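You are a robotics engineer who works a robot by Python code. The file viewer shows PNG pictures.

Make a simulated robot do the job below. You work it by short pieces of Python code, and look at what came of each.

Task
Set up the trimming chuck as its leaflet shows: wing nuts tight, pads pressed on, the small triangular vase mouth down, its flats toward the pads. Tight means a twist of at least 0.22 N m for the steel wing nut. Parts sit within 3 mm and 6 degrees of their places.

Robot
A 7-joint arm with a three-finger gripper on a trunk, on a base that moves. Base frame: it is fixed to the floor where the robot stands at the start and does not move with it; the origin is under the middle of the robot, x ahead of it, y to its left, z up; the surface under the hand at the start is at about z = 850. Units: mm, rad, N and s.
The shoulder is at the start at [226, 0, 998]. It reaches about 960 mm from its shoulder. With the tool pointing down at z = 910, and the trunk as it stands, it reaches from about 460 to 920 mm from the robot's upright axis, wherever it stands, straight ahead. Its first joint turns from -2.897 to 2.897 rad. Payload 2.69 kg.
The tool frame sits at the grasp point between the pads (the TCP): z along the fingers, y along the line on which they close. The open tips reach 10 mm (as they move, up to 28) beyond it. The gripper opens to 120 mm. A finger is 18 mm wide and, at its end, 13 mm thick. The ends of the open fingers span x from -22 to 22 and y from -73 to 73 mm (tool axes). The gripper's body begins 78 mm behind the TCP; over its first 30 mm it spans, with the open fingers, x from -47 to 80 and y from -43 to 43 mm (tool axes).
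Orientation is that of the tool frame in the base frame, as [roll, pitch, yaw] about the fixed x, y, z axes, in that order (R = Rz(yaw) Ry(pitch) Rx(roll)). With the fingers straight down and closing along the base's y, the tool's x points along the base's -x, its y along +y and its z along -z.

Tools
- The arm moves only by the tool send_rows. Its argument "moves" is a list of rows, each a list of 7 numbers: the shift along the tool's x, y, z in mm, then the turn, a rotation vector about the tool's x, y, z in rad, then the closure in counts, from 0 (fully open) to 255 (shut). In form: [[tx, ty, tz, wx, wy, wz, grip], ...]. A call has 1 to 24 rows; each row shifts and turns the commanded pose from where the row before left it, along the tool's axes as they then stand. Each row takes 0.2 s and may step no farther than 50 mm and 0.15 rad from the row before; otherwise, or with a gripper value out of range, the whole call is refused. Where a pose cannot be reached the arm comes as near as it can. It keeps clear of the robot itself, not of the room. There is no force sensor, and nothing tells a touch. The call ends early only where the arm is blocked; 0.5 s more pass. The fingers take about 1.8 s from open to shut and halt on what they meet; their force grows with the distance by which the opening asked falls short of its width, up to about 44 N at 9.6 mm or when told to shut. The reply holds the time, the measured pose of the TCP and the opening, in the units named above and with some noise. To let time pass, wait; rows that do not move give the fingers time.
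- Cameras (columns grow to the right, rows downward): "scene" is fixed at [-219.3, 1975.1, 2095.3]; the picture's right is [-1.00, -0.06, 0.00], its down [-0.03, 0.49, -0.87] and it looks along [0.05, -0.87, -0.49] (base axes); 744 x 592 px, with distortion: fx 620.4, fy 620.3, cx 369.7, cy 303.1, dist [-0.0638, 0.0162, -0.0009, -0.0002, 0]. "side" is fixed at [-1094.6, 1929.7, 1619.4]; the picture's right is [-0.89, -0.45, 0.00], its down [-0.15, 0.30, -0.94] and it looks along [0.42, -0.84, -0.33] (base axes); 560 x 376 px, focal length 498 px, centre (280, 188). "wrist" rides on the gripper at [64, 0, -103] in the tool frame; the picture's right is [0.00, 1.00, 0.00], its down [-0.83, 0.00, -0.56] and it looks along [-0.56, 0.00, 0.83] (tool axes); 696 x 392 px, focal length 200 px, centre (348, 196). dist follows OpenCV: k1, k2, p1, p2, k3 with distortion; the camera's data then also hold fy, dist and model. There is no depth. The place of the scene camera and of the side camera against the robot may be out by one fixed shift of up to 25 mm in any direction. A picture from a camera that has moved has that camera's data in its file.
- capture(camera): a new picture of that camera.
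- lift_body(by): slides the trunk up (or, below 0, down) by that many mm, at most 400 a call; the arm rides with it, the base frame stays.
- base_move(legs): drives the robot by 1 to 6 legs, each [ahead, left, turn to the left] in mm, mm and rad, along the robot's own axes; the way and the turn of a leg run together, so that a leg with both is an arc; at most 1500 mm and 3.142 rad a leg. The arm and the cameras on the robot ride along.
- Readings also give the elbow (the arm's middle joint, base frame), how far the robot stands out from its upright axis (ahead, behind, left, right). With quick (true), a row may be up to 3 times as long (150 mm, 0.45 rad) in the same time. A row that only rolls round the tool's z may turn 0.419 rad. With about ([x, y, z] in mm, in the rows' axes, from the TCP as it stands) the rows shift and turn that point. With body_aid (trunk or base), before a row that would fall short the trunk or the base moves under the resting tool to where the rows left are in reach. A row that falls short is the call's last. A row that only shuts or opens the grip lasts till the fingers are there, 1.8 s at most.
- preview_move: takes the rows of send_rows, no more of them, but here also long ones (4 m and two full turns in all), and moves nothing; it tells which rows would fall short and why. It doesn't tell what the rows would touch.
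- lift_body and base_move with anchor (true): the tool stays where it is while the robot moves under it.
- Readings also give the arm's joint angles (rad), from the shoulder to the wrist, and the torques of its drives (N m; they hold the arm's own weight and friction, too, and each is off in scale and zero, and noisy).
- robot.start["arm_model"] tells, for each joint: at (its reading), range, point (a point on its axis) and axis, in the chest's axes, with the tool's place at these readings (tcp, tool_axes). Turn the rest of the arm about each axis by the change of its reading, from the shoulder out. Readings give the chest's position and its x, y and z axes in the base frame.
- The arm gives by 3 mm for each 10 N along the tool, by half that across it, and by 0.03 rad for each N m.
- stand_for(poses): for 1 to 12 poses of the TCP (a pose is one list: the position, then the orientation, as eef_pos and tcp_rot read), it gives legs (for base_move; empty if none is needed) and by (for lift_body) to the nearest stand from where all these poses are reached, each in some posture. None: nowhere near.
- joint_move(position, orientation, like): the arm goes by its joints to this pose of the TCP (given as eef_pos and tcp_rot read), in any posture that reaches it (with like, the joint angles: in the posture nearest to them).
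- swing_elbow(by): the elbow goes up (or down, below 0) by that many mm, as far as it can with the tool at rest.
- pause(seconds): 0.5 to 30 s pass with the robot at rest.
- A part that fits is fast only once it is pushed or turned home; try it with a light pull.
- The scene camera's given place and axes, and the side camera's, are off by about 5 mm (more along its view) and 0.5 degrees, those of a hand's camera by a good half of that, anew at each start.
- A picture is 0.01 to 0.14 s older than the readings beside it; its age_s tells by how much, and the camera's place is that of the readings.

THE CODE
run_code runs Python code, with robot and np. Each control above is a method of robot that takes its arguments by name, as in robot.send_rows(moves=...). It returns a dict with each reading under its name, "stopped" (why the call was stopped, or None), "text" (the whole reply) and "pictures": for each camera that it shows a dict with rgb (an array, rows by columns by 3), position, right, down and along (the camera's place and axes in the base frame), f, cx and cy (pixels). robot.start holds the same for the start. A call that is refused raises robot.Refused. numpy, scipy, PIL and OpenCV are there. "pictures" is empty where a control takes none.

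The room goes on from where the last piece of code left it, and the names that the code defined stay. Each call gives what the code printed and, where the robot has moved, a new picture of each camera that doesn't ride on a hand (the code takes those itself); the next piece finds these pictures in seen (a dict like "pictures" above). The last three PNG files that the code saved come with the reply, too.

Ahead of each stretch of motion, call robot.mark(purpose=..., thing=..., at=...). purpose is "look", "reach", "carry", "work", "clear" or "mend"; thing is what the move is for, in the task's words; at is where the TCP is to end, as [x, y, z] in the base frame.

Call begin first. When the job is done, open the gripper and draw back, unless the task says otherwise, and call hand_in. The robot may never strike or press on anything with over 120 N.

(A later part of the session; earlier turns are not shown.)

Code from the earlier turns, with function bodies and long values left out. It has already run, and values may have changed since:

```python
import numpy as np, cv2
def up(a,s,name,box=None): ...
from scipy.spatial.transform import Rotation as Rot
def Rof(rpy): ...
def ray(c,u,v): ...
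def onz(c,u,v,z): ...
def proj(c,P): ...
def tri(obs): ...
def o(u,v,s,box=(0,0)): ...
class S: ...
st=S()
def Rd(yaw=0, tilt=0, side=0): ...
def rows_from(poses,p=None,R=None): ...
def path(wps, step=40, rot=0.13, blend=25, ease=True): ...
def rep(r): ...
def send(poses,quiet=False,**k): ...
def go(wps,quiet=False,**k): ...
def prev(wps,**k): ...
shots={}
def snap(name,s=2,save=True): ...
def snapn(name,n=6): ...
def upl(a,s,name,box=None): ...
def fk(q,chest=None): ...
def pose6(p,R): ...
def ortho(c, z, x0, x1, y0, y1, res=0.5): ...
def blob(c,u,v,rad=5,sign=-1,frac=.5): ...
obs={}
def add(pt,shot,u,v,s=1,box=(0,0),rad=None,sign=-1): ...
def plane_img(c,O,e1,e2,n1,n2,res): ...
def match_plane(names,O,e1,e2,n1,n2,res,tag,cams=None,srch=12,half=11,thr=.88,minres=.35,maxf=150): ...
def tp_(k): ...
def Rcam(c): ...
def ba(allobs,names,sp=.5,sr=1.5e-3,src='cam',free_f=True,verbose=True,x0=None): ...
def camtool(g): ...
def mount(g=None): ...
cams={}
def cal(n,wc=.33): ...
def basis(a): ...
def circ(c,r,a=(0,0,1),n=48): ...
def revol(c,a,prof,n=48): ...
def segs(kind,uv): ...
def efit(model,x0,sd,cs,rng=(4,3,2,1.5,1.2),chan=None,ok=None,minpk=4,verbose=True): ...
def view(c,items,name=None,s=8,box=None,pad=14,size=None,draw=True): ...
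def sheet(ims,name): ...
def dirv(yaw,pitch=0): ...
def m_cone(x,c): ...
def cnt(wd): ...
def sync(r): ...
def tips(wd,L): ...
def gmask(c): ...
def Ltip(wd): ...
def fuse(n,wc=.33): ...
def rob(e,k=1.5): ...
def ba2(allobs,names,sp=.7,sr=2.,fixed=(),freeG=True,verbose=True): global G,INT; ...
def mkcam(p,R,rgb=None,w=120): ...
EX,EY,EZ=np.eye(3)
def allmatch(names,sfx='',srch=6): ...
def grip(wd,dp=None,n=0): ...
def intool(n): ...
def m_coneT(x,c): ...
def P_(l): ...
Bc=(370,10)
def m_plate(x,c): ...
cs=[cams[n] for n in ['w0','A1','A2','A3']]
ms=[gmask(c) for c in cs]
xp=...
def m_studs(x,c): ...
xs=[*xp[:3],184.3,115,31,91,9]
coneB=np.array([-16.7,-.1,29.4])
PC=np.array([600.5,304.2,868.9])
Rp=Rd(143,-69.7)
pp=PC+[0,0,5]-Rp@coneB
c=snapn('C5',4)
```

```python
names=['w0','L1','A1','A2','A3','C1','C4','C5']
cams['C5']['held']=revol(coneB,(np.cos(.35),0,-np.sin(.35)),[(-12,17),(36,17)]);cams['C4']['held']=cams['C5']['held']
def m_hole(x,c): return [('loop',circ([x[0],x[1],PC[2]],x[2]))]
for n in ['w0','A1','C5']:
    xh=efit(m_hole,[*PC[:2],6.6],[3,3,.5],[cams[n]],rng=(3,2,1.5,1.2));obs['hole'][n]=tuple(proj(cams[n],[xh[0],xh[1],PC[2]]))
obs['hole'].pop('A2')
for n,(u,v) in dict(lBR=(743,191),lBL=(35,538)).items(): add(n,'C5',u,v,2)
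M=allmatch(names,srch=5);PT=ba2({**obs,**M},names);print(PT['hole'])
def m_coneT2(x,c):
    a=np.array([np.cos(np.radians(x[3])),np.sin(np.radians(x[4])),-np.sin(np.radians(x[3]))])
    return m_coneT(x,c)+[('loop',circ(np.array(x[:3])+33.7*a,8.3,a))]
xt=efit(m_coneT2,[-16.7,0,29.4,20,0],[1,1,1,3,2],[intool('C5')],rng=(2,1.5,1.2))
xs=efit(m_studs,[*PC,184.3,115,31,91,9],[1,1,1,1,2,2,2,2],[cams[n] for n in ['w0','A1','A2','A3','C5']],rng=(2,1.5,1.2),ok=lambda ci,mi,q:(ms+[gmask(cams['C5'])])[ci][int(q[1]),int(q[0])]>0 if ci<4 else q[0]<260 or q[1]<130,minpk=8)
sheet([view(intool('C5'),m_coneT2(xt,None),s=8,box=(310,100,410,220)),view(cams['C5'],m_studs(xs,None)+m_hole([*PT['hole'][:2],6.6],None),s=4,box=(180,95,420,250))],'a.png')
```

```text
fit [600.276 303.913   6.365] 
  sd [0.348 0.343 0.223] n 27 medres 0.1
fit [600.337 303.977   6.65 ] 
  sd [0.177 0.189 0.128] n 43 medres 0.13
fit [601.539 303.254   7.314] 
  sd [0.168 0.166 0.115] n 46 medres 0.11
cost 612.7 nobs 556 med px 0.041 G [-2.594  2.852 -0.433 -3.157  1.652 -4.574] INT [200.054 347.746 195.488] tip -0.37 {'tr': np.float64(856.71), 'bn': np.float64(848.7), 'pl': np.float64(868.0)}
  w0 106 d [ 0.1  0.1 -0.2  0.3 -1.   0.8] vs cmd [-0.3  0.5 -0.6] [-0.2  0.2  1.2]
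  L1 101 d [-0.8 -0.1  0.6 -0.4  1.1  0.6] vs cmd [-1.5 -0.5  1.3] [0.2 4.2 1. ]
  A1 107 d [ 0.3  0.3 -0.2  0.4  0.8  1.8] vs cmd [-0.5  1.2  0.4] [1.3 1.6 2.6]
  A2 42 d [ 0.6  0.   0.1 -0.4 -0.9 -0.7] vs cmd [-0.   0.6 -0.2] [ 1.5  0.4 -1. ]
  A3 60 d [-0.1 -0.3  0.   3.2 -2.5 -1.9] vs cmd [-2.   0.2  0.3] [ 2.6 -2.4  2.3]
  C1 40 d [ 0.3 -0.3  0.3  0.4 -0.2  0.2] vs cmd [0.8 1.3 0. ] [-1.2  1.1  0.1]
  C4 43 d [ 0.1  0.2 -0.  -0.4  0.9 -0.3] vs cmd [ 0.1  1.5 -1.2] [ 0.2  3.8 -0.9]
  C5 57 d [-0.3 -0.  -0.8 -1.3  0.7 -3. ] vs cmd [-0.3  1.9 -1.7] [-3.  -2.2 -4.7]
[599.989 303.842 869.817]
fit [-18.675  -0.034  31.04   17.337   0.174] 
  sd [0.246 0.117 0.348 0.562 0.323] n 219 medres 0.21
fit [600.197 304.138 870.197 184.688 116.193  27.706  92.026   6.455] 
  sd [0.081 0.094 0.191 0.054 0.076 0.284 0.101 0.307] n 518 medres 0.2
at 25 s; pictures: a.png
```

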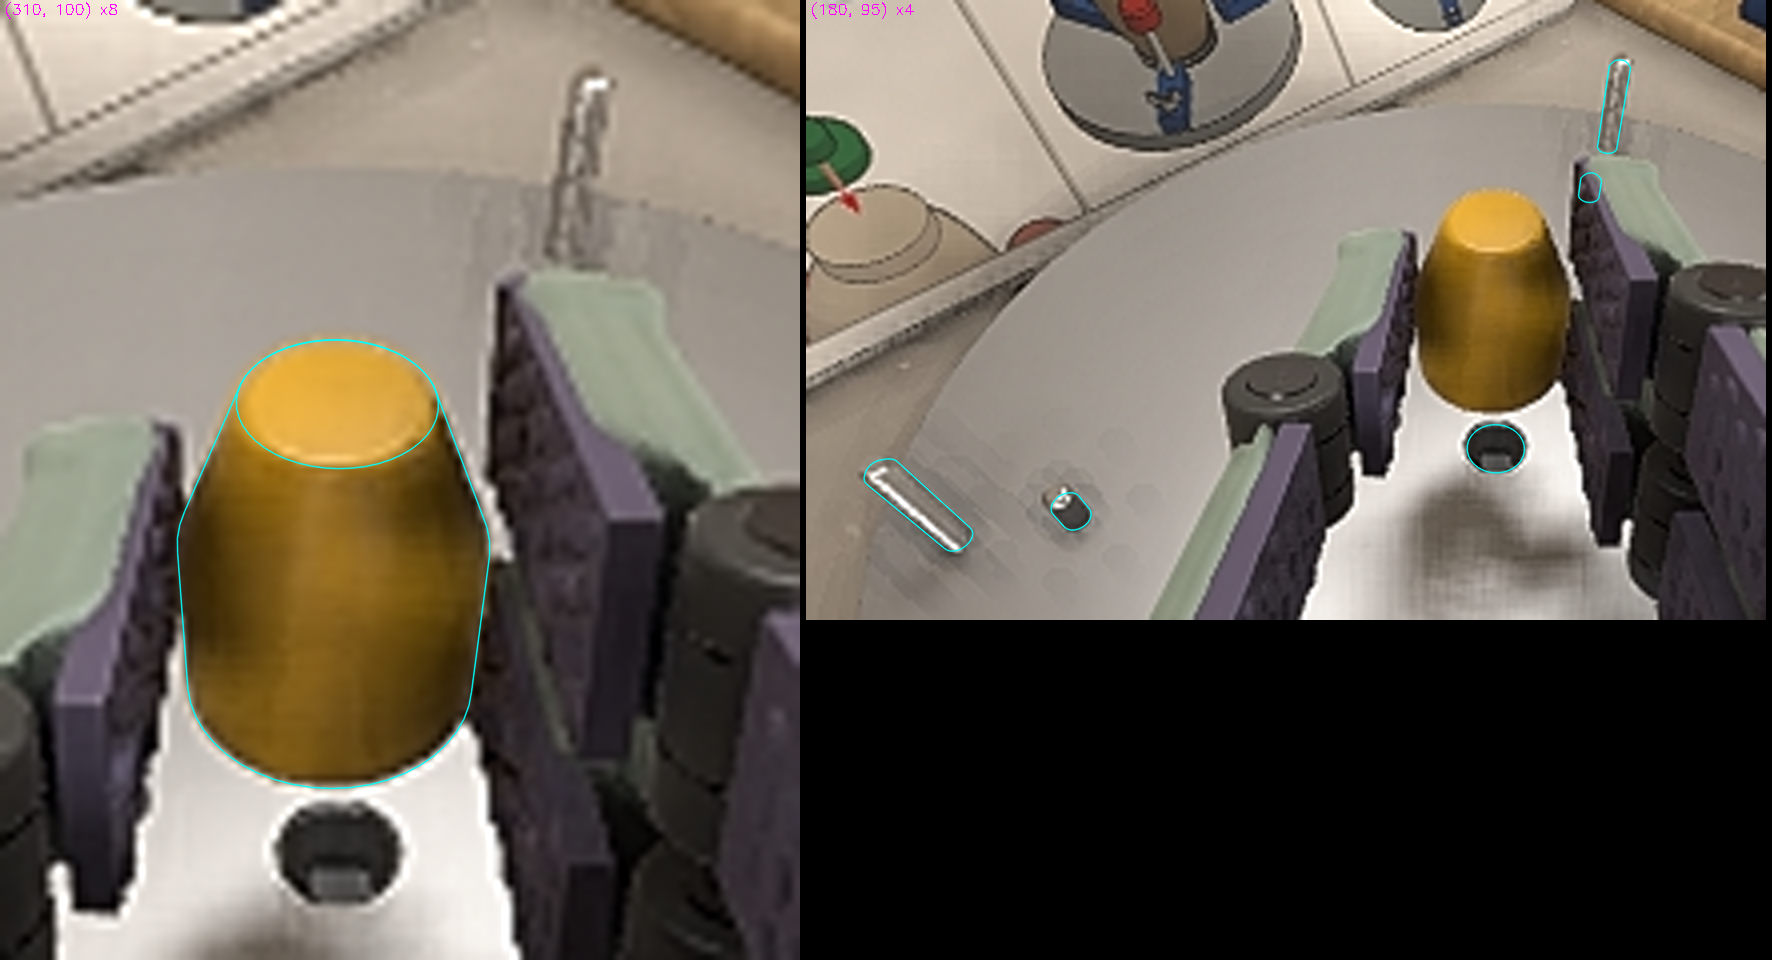

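```python
PC=np.array([600.1,303.95,869.6])
c=cams['C5'];aT=np.array([np.cos(np.radians(19.5)),0,-np.sin(np.radians(19.5))]);coneB=np.array([-17.1,-.1,29.9])
tipW=c['tp']+c['tR']@(coneB-10*aT);print('peg tip',tipW,'axis',c['tR']@aT,'hole seen',onz(c,*obs['hole']['C5'],PC[2]))
d=np.r_[PC[:2]-tipW[:2],0];print(d)
h=tipW[2]-PC[2]
go([(st.p+d+[0,0,-(h-4)],None,None)],step=20)
c=snapn('C6',3);fuse('C6');cams['C6']['held']=cams['C5']['held']
def locate(n,refs,srch=5,extra=None,verbose=True):
    nm=list(refs)+[n];M=allmatch(nm,srch=srch)
    M={k:v for k,v in M.items() if n in v}
    if extra: M.update(extra)
    ba2(M,nm,fixed=refs,freeG=False,verbose=False)
    c=cams[n];s=shots[n]
    if verbose: print(n,'matches',len(M),'tp',c['tp'].round(2),'vs cmd',(c['tp']-s['cp']).round(2),(Rot.from_matrix(c['tR']@s['cR'].T).as_rotvec()*1e3).round(1))
    return c
c=locate('C6',['C5','A1','L1','w0'])
print('peg tip',c['tp']+c['tR']@(coneB-10*aT))
```

```text
peg tip [600.374 305.767 893.774] axis [ 0.009 -0.005  1.   ] hole seen [600.216 303.796 869.6  ]
[-0.274 -1.817  0.   ]
t 26.5 pos [585.2, 314.9, 911.1] err [ 2.429 -0.51  -0.488] rot err [ 1. -4. -4.] w 27.8 stop None
   q [-2.094, 1.3, 1.384, 1.866, 0.775, 1.096, 1.065] tq [0.08, 14.04, -9.78, 0.26, -1.34, -0.73, -0.18] elbow [82.8, 318.6, 910.6]
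C6 matches 138 tp [584.33 316.36 910.51] vs cmd [ 1.56  0.95 -1.08] [-1.6 -2.1 -3.8]
peg tip [601.965 303.09  874.154]
at 26 s; pictures: scene, side
```

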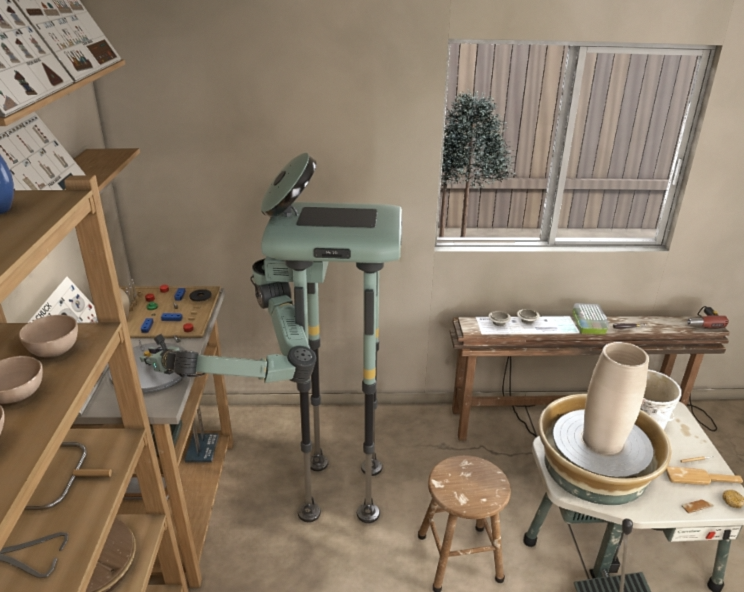

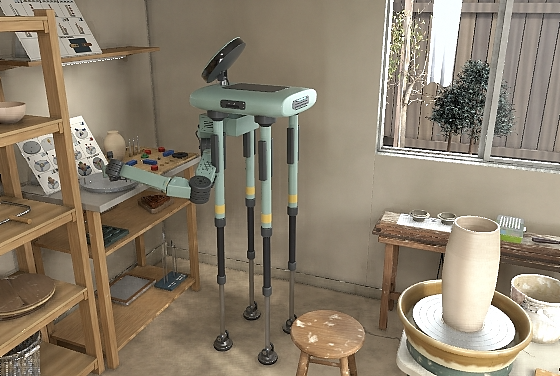

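```python
tipW=c['tp']+c['tR']@(coneB-10*aT)
d=np.r_[PC[:2]-tipW[:2],-3.2]
go([(st.p+d,None,None)])
c=snapn('C7',3);fuse('C7');cams['C7']['held']=cams['C5']['held']
c=locate('C7',['C5','A1','L1','w0'])
print('peg tip',c['tp']+c['tR']@(coneB-10*aT))
```

```text
t 27.0 pos [582.3, 316.7, 907.8] err [ 1.394  0.429 -0.588] rot err [ 1. -4. -4.] w 27.8 stop None
   q [-2.094, 1.274, 1.367, 1.862, 0.799, 1.119, 1.051] tq [0.9, 13.59, -9.62, 0.48, -1.27, -0.53, -0.08] elbow [84.4, 317.6, 900.7]
C7 matches 140 tp [582.   317.86 907.41] vs cmd [ 1.1   1.59 -0.98] [-1.7 -2.4 -2.6]
peg tip [599.663 304.605 871.065]
at 27 s; pictures: scene, side
```

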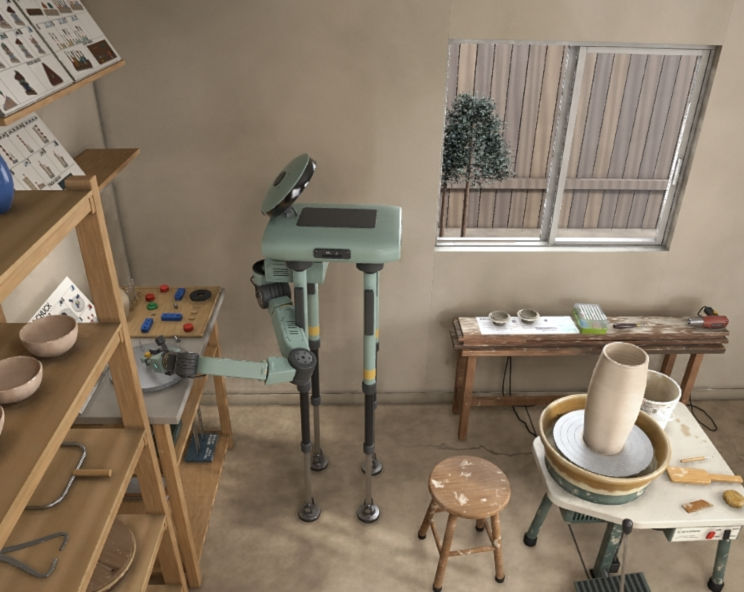

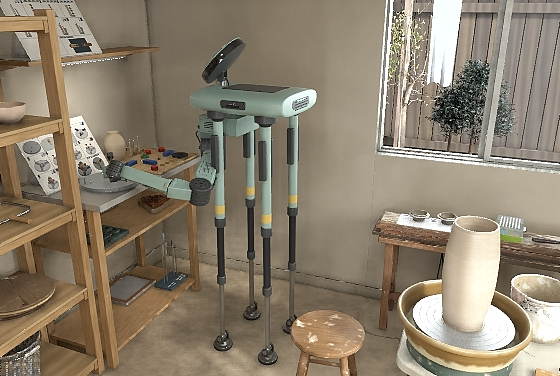

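```python
go([(st.p+[.3,-.45,-6.8],None,None)],step=4)
c=snapn('C8',3);fuse('C8');cams['C8']['held']=cams['C5']['held']
c=locate('C8',['C5','A1','L1','w0'])
print('peg tip',c['tp']+c['tR']@(coneB-10*aT))
sheet([view(intool(n),m_coneT2(xt,None),s=7,box=(310,110,410,240)) for n in ['C7','C8']],'a.png')
```

```text
t 27.8 pos [582.1, 316.5, 902.6] err [0.894 0.679 1.012] rot err [-3. -6. -3.] w 27.8 stop None
   q [-2.093, 1.236, 1.353, 1.864, 0.833, 1.136, 1.038] tq [-0.64, 13.81, -7.59, -0.68, -0.22, 0.6, -0.09] elbow [85.7, 315.2, 886.0]
C8 matches 127 tp [581.86 317.14 901.52] vs cmd [ 0.65  1.32 -0.07] [-5.6 -7.3 -2.7]
peg tip [599.696 303.743 865.31 ]
at 28 s; pictures: scene, side, a.png
```

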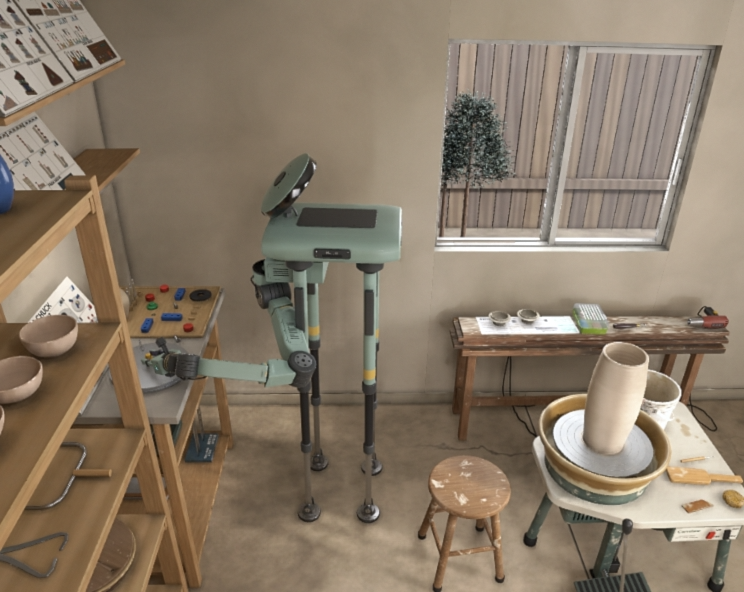

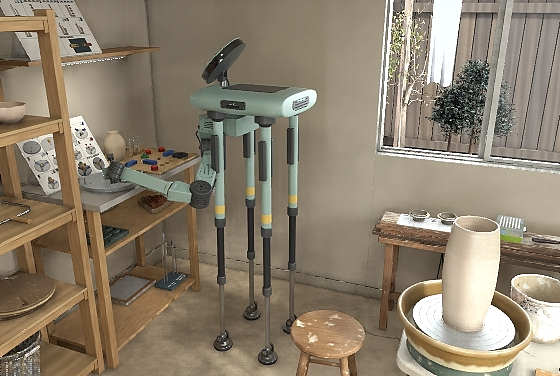

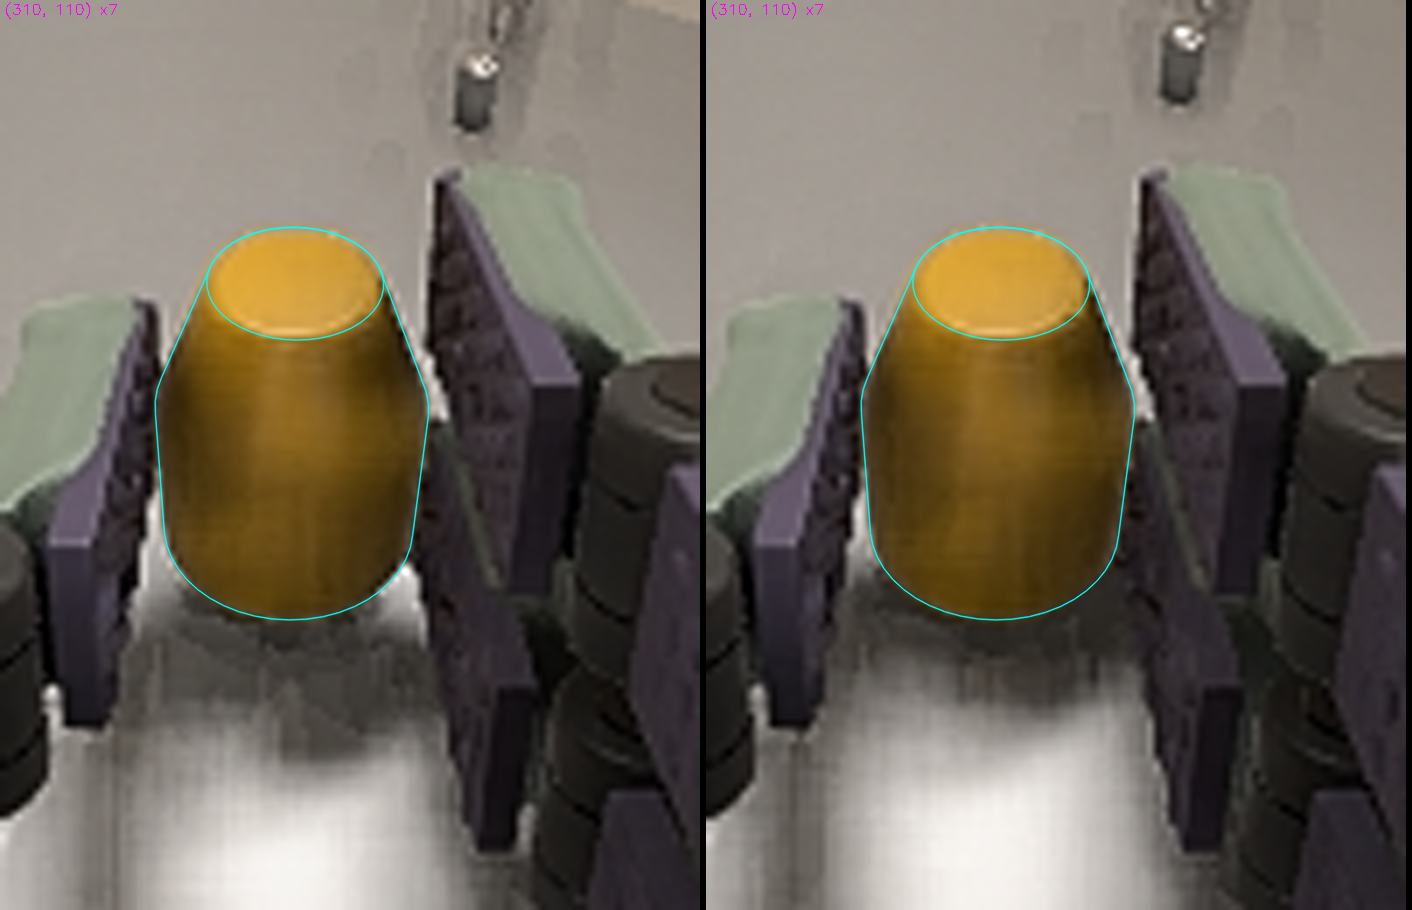

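```python
robot.mark(purpose='clear',thing='yellow centre cone',at=(st.p+[-25,20,50]).round().tolist())
send([(st.p+[0,0,.5],st.R,cnt(44)),(st.p+[0,0,1],st.R,cnt(44))])
c=snapn('C9',3);fuse('C9');cams['C9']['held']=cams['C5']['held']
c=locate('C9',['C5','A1','L1','w0'])
def m_coneW(x,c):
    a=np.array([x[3],x[4],1.]);a/=np.linalg.norm(a)
    return [('hull',revol(x[:3],a,[(0,14),(18.3,14),(33.7,8.3)])),('loop',circ(np.array(x[:3])+33.7*a,8.3,a))]
xw=efit(m_coneW,[*PC[:2],PC[2]+2,0,0],[.3,.3,4,.03,.03],[c],rng=(4,3,2,1.5,1.2))
view(c,m_coneW([*PC,0,0],None),'a.png',s=8,box=(300,110,410,240));
```

```text
t 28.8 pos [582.2, 319.0, 902.0] err [ 0.994  3.179 -0.588] rot err [-4. -2. -1.] w 44.1 stop None
   q [-2.096, 1.237, 1.354, 1.866, 0.836, 1.134, 1.033] tq [0.89, 12.92, -8.28, 1.87, -1.03, -0.03, -0.14] elbow [85.1, 313.3, 887.6]
C9 matches 117 tp [580.77 318.34 901.13] vs cmd [-0.44  2.52 -1.45] [-5.5 -1.4  2.6]
fit [600.238 303.731 868.794  -0.006   0.001] 
  sd [0.182 0.153 0.318 0.008 0.008] n 202 medres 0.13
at 29 s; pictures: scene, side, a.png
```

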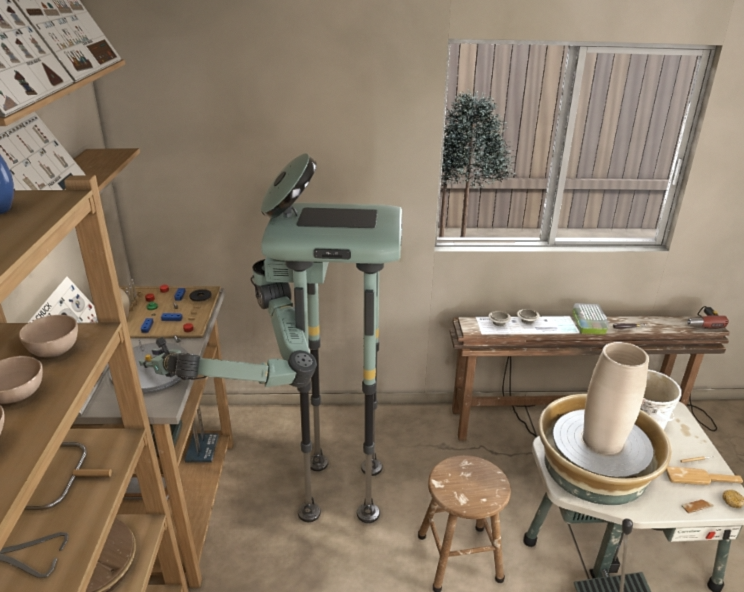

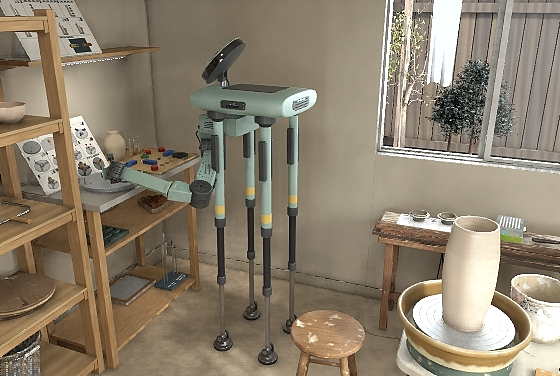

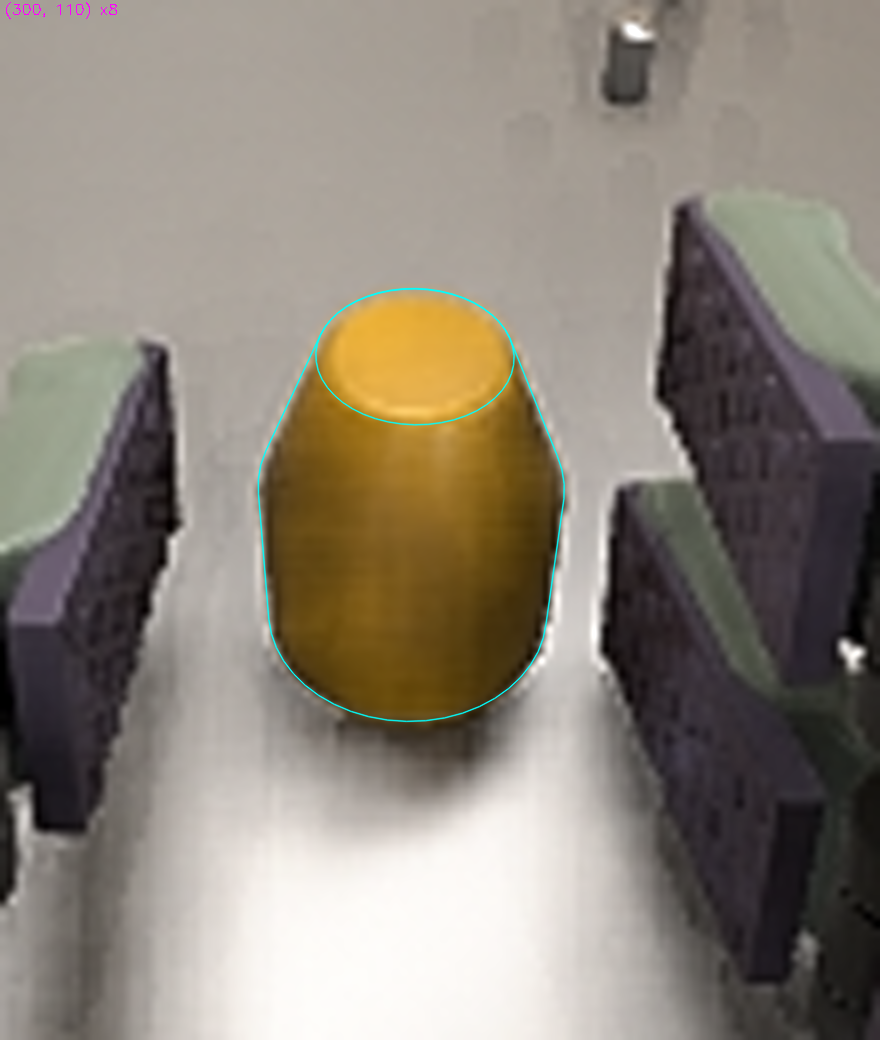

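```python
def m_ring(x,c):
    return [('hull',revol([x[0],x[1],x[2]],EZ,[(0,x[3]),(-x[5],x[3])],72)),('loop',circ(x[:3],x[4]))]
cs=[cams[n] for n in ['w0','A3','C1','C5','C4']]
print(onz(cams['A3'],378,19.5,864))
def okm(cs):
    ms=[gmask(c) for c in cs];return lambda ci,mi,q:ms[ci][int(q[1]),int(q[0])]>0
xr=efit(m_ring,[563,-182,864,46,15,8],[3,3,3,3,3,3],cs,rng=(4,3,2,1.5,1.2),ok=okm(cs))
def armpts(x,d):
    # x: outer-hole x,y, top z, yaw (toward the nose); d: back, nose, half width, chamfer, thickness, mid, big, r_small, r_big
    u=dirv(x[3]);v=np.cross(EZ,u);C=np.array(x[:3])
    top=np.array([C+a*u+b*v for a,b in [(-d[0],-d[2]),(d[1]-d[3],-d[2]),(d[1],-d[2]+d[3]),(d[1],d[2]-d[3]),(d[1]-d[3],d[2]),(-d[0],d[2])]])
    return [('hull',np.vstack([top,top-d[4]*EZ])),('loop',circ(C,d[7],n=24)),('loop',circ(C+d[5]*u,d[7],n=24)),('loop',circ(C+d[6]*u,d[8],n=24))]
def m_arms(x,c): return armpts([x[0],x[1],x[9],x[2]],x[10:])+armpts([x[3],x[4],x[9],x[5]],x[10:])+armpts([x[6],x[7],x[9],x[8]],x[10:])
b3o=onz(cams['w0'],*o(116,539,5,(160,60)),873.4);b3b=onz(cams['w0'],*o(259,527,5,(160,60)),873.4);print(b3o,b3b)
cs=[cams[n] for n in ['w0','A2','A3','C1','C5','C4']]
xa=efit(m_arms,[652.4,-8.4,181.5,704.9,33.4,95,*b3o[:2],np.degrees(np.arctan2(*(b3b-b3o)[[1,0]])),873.4,15,62,14,6,17,24,49,4,5.5],[1,1,2]*3+[1,3,3,2,2,1,1,1,1,1],cs,rng=(3,2,1.5,1.2),ok=okm(cs))
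sheet([view(cams['A3'],m_ring(xr,None),s=6),view(cams['A3'],m_arms(xa,None)[:8],s=5)],'a.png')
view(cams['w0'],m_ring(xr,None)+m_arms(xa,None),'b.png',s=6);
```

```text
[ 569.168 -186.597  864.   ]
fit [ 566.868 -182.728  866.257   46.631   12.616    8.548] 
  sd [0.096 0.177 0.231 0.114 0.099 0.238] n 728 medres 0.34
[ 658.484 -213.212  873.4  ] [ 653.751 -163.454  873.4  ]
fit [ 652.177   -8.374  181.715  704.571   33.799   94.652  658.197 -212.315   94.486  874.033   14.487   61.539   13.958    5.492   17.19    23.961   49.57     3.5
    5.164] 
  sd [0.102 0.038 0.057 0.063 0.102 0.094 0.15  0.155 0.238 0.045 0.104 0.118 0.025 0.126 0.057 0.132 0.125 0.051 0.061] n 3403 medres 0.15
at 29 s; pictures: a.png, b.png
```

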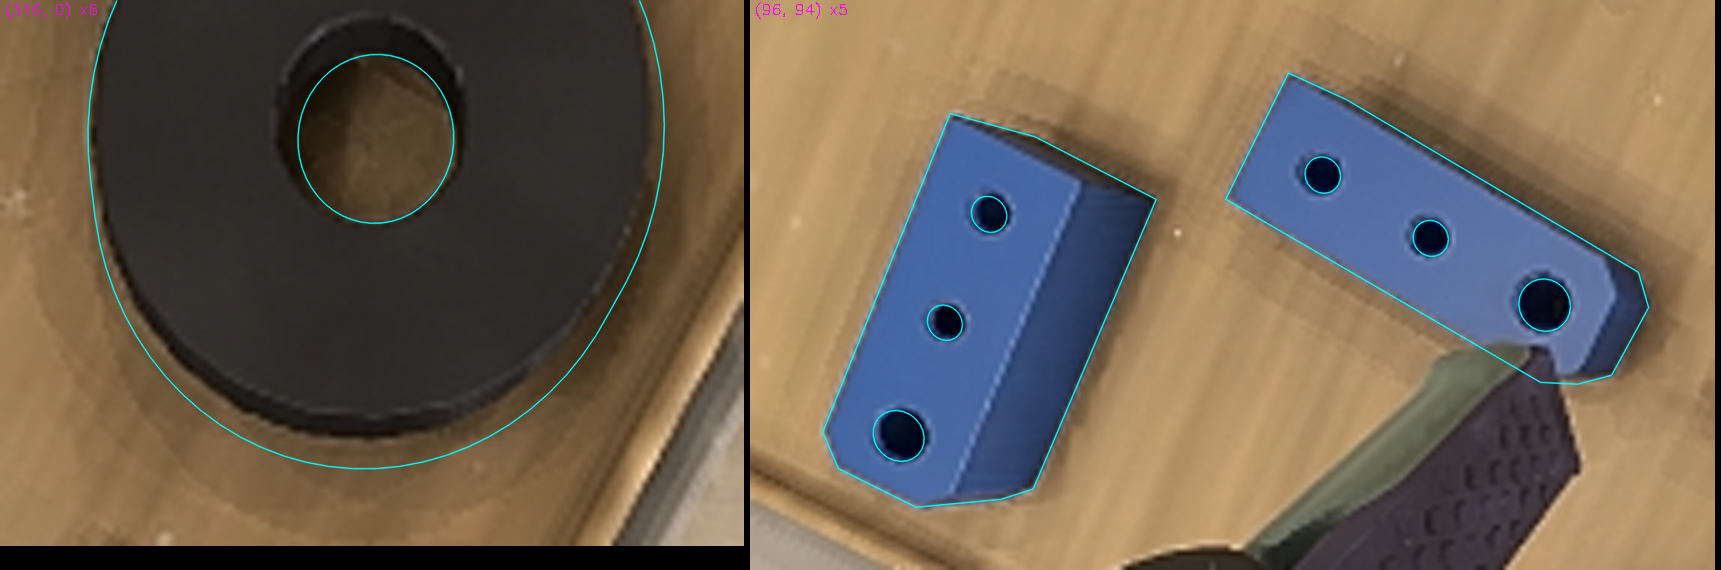

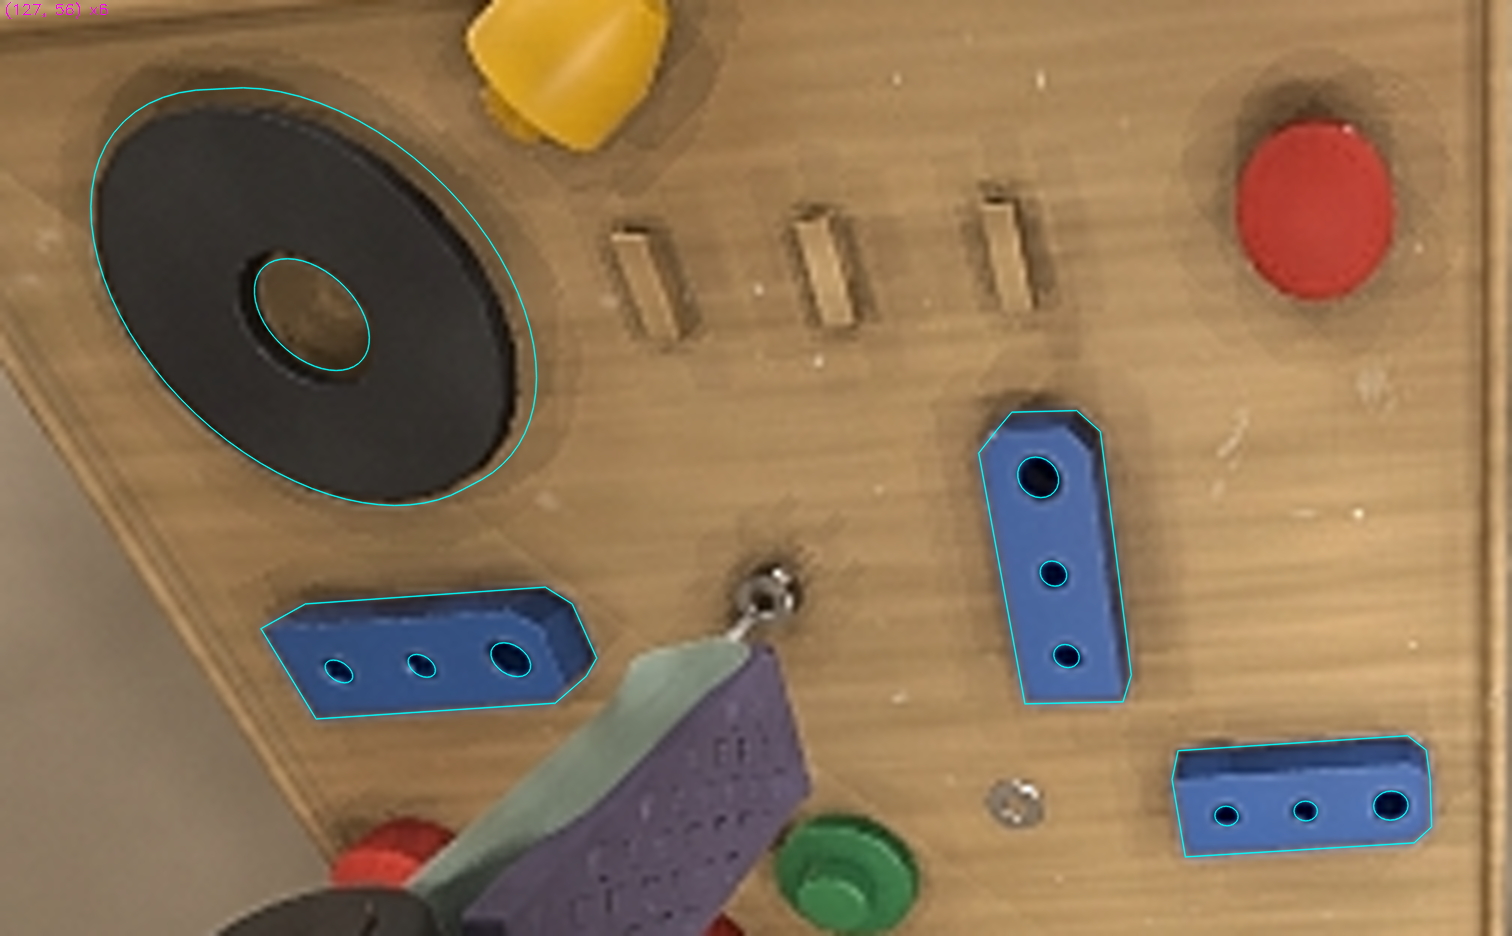

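```python
cs=[cams[n] for n in ['w0','A3','C1','C5','C4']]
P,e=tri([(cams['w0'],*o(310,322,6,(127,56))),(cams['A3'],*o(371,118,6,(315,0))),(cams['C1'],*o(692,424,2)),(cams['C5'],*o(1180,150,2))]);print(P,e)
xr=efit(m_ring,[*P,43.5,14.8,6],[2,2,2,2,1,2],cs,rng=(2.5,2,1.5,1.2),ok=okm(cs),minpk=10)
sheet([view(cams[n],m_ring(xr,None),size=600) for n in ['A3','C4','C5']],'a.png')
```

```text
[ 567.012 -179.715  872.313] [array([-0.5, -0.1]), array([0.8, 1.5]), array([0.2, 0.2]), array([-0.8, -0.3])]
fit [ 567.102 -179.828  873.066   43.714   14.685    7.222] 
  sd [0.062 0.109 0.127 0.072 0.066 0.16 ] n 1001 medres 0.2
at 29 s; pictures: a.png
```

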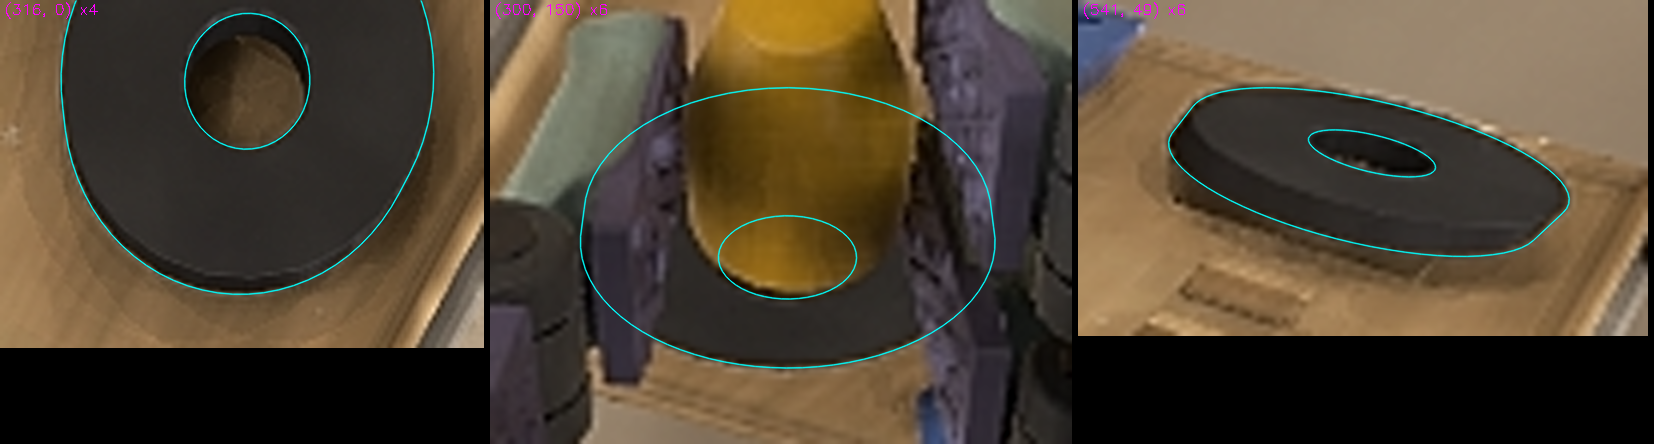

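```python
robot.mark(purpose='clear',thing='yellow centre cone',at=[575,310,960])
p1=st.p+[-5,3,50]
ps=path([(p1,None,cnt(50)),([570,200,1000],Rd(160,-20),cnt(80)),([567,-130,975],Rd(183.5,0),cnt(104)),([567,-179.8,928],None,None)],blend=40,rot=.145)
print(len(ps),[p[0].round() for p in ps])
k=[i for i,p in enumerate(ps) if p[0][1]<190][0]
send(ps[:k+1])
```

```text
19 [array([579., 317., 922.]), array([577., 314., 948.]), array([575., 297., 961.]), array([574., 278., 969.]), array([573., 260., 976.]), array([572., 241., 983.]), array([571., 218., 991.]), array([570., 193., 996.]), array([570., 167., 997.]), array([569., 132., 995.]), array([569.,  93., 992.]), array([569.,  54., 989.]), array([568.,  16., 986.]), array([568., -23., 983.]), array([568., -62., 980.]), array([ 567., -101.,  977.]), array([ 567., -136.,  966.]), array([ 567., -166.,  941.]), array([ 567., -180.,  928.])]
t 31.6 pos [569.1, 170.2, 997.2] err [-0.618  2.733 -0.185] rot err [ 2. -1.  0.] w 82.0 stop None
   q [-1.812, 1.909, 1.07, 2.154, 1.052, 1.452, -0.173] tq [0.64, 9.64, -7.72, -6.78, -0.1, -0.26, -0.12] elbow [176.8, 333.5, 1130.4]
at 32 s; pictures: scene, side
```

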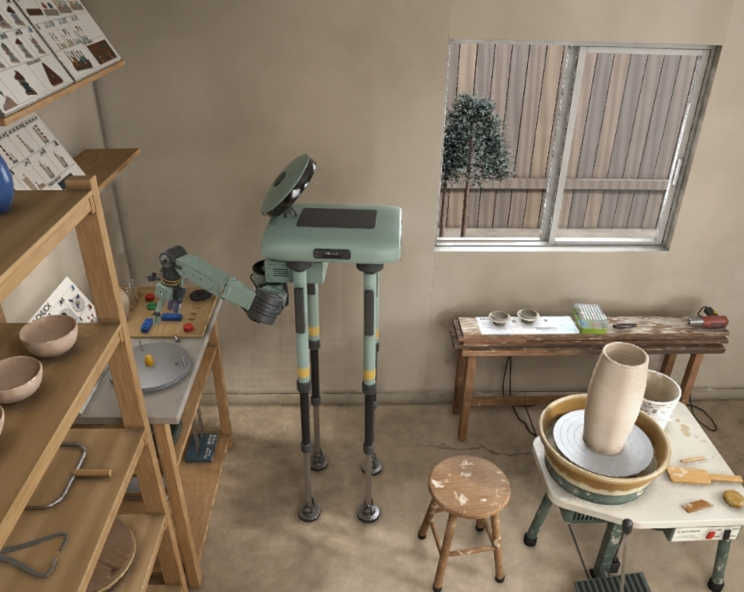

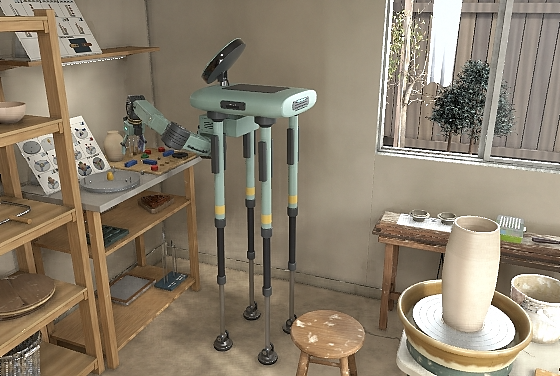

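```python
def shot(n,k=3,held=None,wc=.33):
    snapn(n,k);c=fuse(n,wc);c['held']=held;return c
shot('M0')
robot.mark(purpose='reach',thing='black mat',at=[567,-180,886])
send(ps[k+1:])
c=shot('M1');locate('M1',['w0','A3','C1','C4','A2']);upl(c['rgb'],2,'M1.png')
```

```text
t 34.2 pos [565.6, -178.2, 927.5] err [-1.4  1.6 -0.5] rot err [ 0.  4. -3.] w 104.5 stop None
   q [-0.66, 1.927, 1.295, 2.107, 1.124, 1.613, -1.564] tq [0.4, 10.85, -8.45, -5.75, -0.11, 0.0, -0.12] elbow [507.6, 175.5, 1134.2]
M1 matches 9 tp [ 566.52 -179.39  927.39] vs cmd [-0.48  0.41 -0.61] [ 0.2  1.5 -1.2]
at 34 s; pictures: scene, side, M1.png
```

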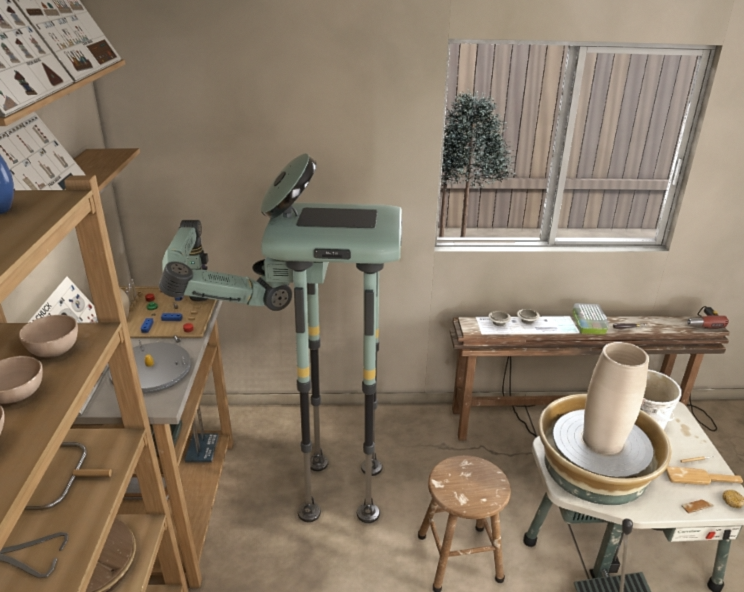

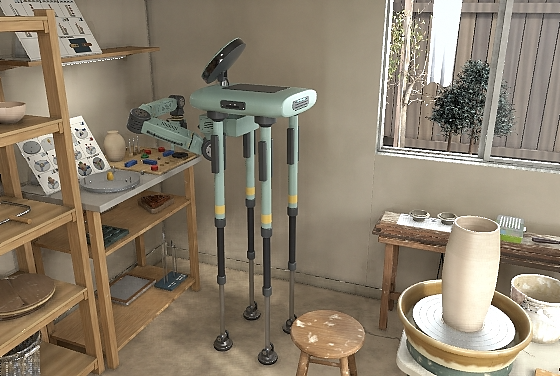

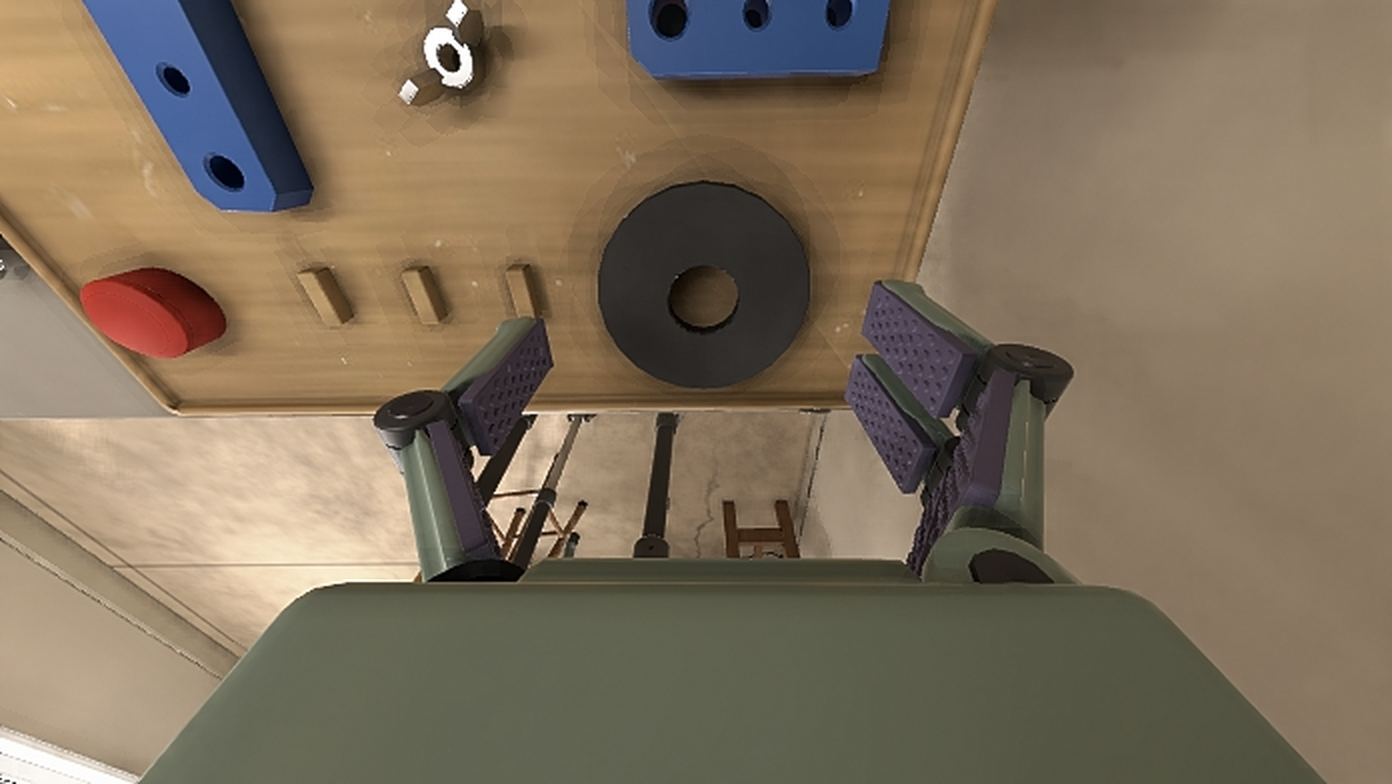

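```python
c=cams['M1']
xr2=efit(m_ring,xr,[2,2,.3,.3,.3,.5],[c],rng=(2,1.5,1.2),minpk=10)
print(Ltip(104.5),Ltip(88))
sheet([view(intool('M1'),tips(104.5,Ltip(104.5)),s=9,box=b) for b in [(235,145,295,215),(410,130,470,215)]],'a.png')
```

```text
fit [ 566.848 -179.913  873.088   43.777   14.743    7.027] 
  sd [0.122 0.05  0.288 0.088 0.077 0.459] n 437 medres 0.16
15.566283255954048 20.19971509913698
at 34 s; pictures: a.png
```

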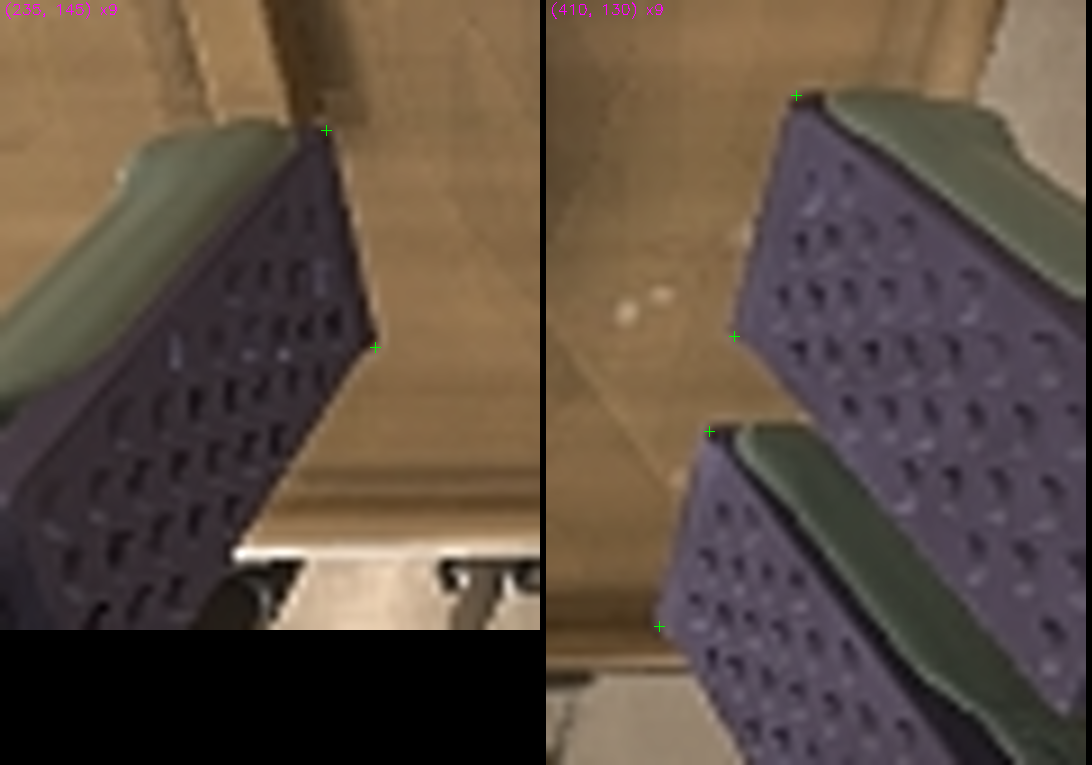

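```python
go([([567.2,-180.2,887.0],None,cnt(100))],step=25)
grip(82)
c=shot('M2')
def m_ringT(x,c):
    a=np.array([x[3],x[4],-1.]);return [('hull',revol(x[:3],a,[(0,43.8),(-7.3,43.8)],72)),('loop',circ(x[:3],14.72,a))]
xm=efit(m_ringT,[0,0,13.5,0,0],[2,2,2,.01,.01],[intool('M2')],rng=(3,2,1.5,1.2),ok=okm([intool('M2')]),minpk=10)
view(intool('M2'),m_ringT(xm,None),'a.png',s=5);
```

```text
t 35.1 pos [565.1, -177.1, 885.8] err [-2.1  3.1 -1.2] rot err [ 0.  4. -3.] w 99.8 stop None
   q [-0.656, 1.888, 1.379, 2.152, 1.199, 1.55, -1.583] tq [0.21, 11.37, -8.7, -5.25, -0.01, 0.13, -0.16] elbow [516.4, 179.9, 1120.0]
t 35.9 pos [565.0, -177.3, 886.2] err [-2.2  2.9 -0.8] rot err [ 0.  4. -3.] w 87.6 stop None
   q [-0.656, 1.888, 1.379, 2.152, 1.199, 1.55, -1.583] tq [0.48, 11.16, -8.21, -4.9, -0.01, 0.24, -0.1] elbow [516.4, 179.9, 1120.0]
fit [-0.075  0.003 14.079  0.002  0.005] 
  sd [0.049 0.058 0.152 0.004 0.004] n 444 medres 0.17
at 36 s; pictures: scene, side, a.png
```

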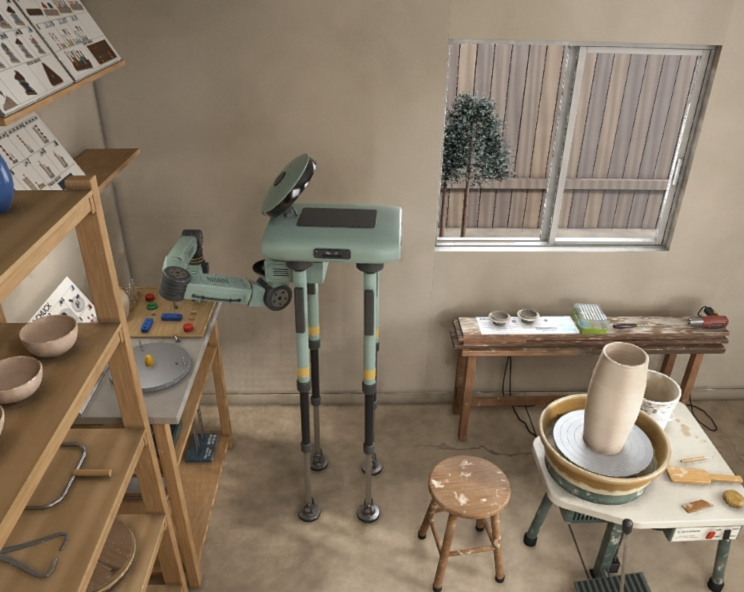

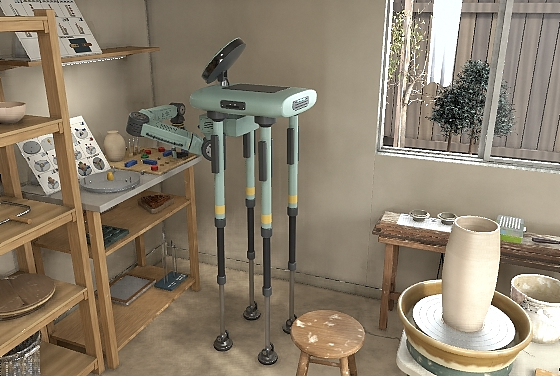

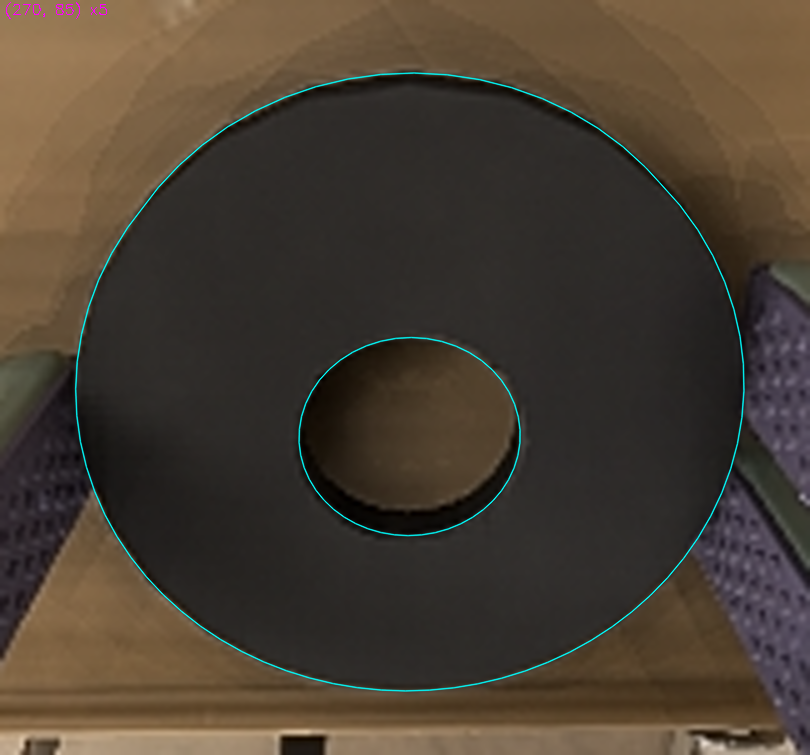

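```python
PC=np.array([600.2,303.9,869.2])
robot.mark(purpose='carry',thing='black mat',at=[600,304,891])
go([([569,-170,945],None,None),([598,280,955],None,None),([600.4,303.4,928],None,None)],blend=35,step=46)
heldM=revol([0,0,12],EZ,[(0,47),(12,47)])
c=shot('M3',held=heldM);upl(c['rgb'],2,'a.png')
xw=efit(m_coneW,[*PC,0,0],[3,3,.1,.001,.001],[c],rng=(4,3,2,1.5,1.2),chan=(.5,.5,-1.2),ok=lambda ci,mi,q: cv2.pointPolygonTest(proj(intool('M3'),circ([0,0,21.4],14.2)).astype(np.float32),tuple(map(float,q)),False)>0 and cv2.pointPolygonTest(proj(intool('M3'),circ([0,0,14],14.2)).astype(np.float32),tuple(map(float,q)),False)>0)
view(c,m_coneW(xw,None),'b.png',s=8,pad=25);print(c['tp'])
```

```text
t 39.1 pos [599.8, 303.2, 925.9] err [-0.6 -0.2 -2.1] rot err [ 0.  4. -3.] w 87.6 stop None
   q [-1.602, 1.806, 1.342, 1.777, 1.288, 1.744, -0.284] tq [0.76, 15.26, -9.58, -3.91, -0.09, 0.2, -0.2] elbow [248.9, 351.8, 1090.7]
fit [598.253 304.78  869.209  -0.     -0.   ] 
  sd [0.117 0.118 0.1   0.001 0.001] n 110 medres 0.24
[599.998 303.297 926.548]
at 39 s; pictures: scene, side, a.png, b.png
```

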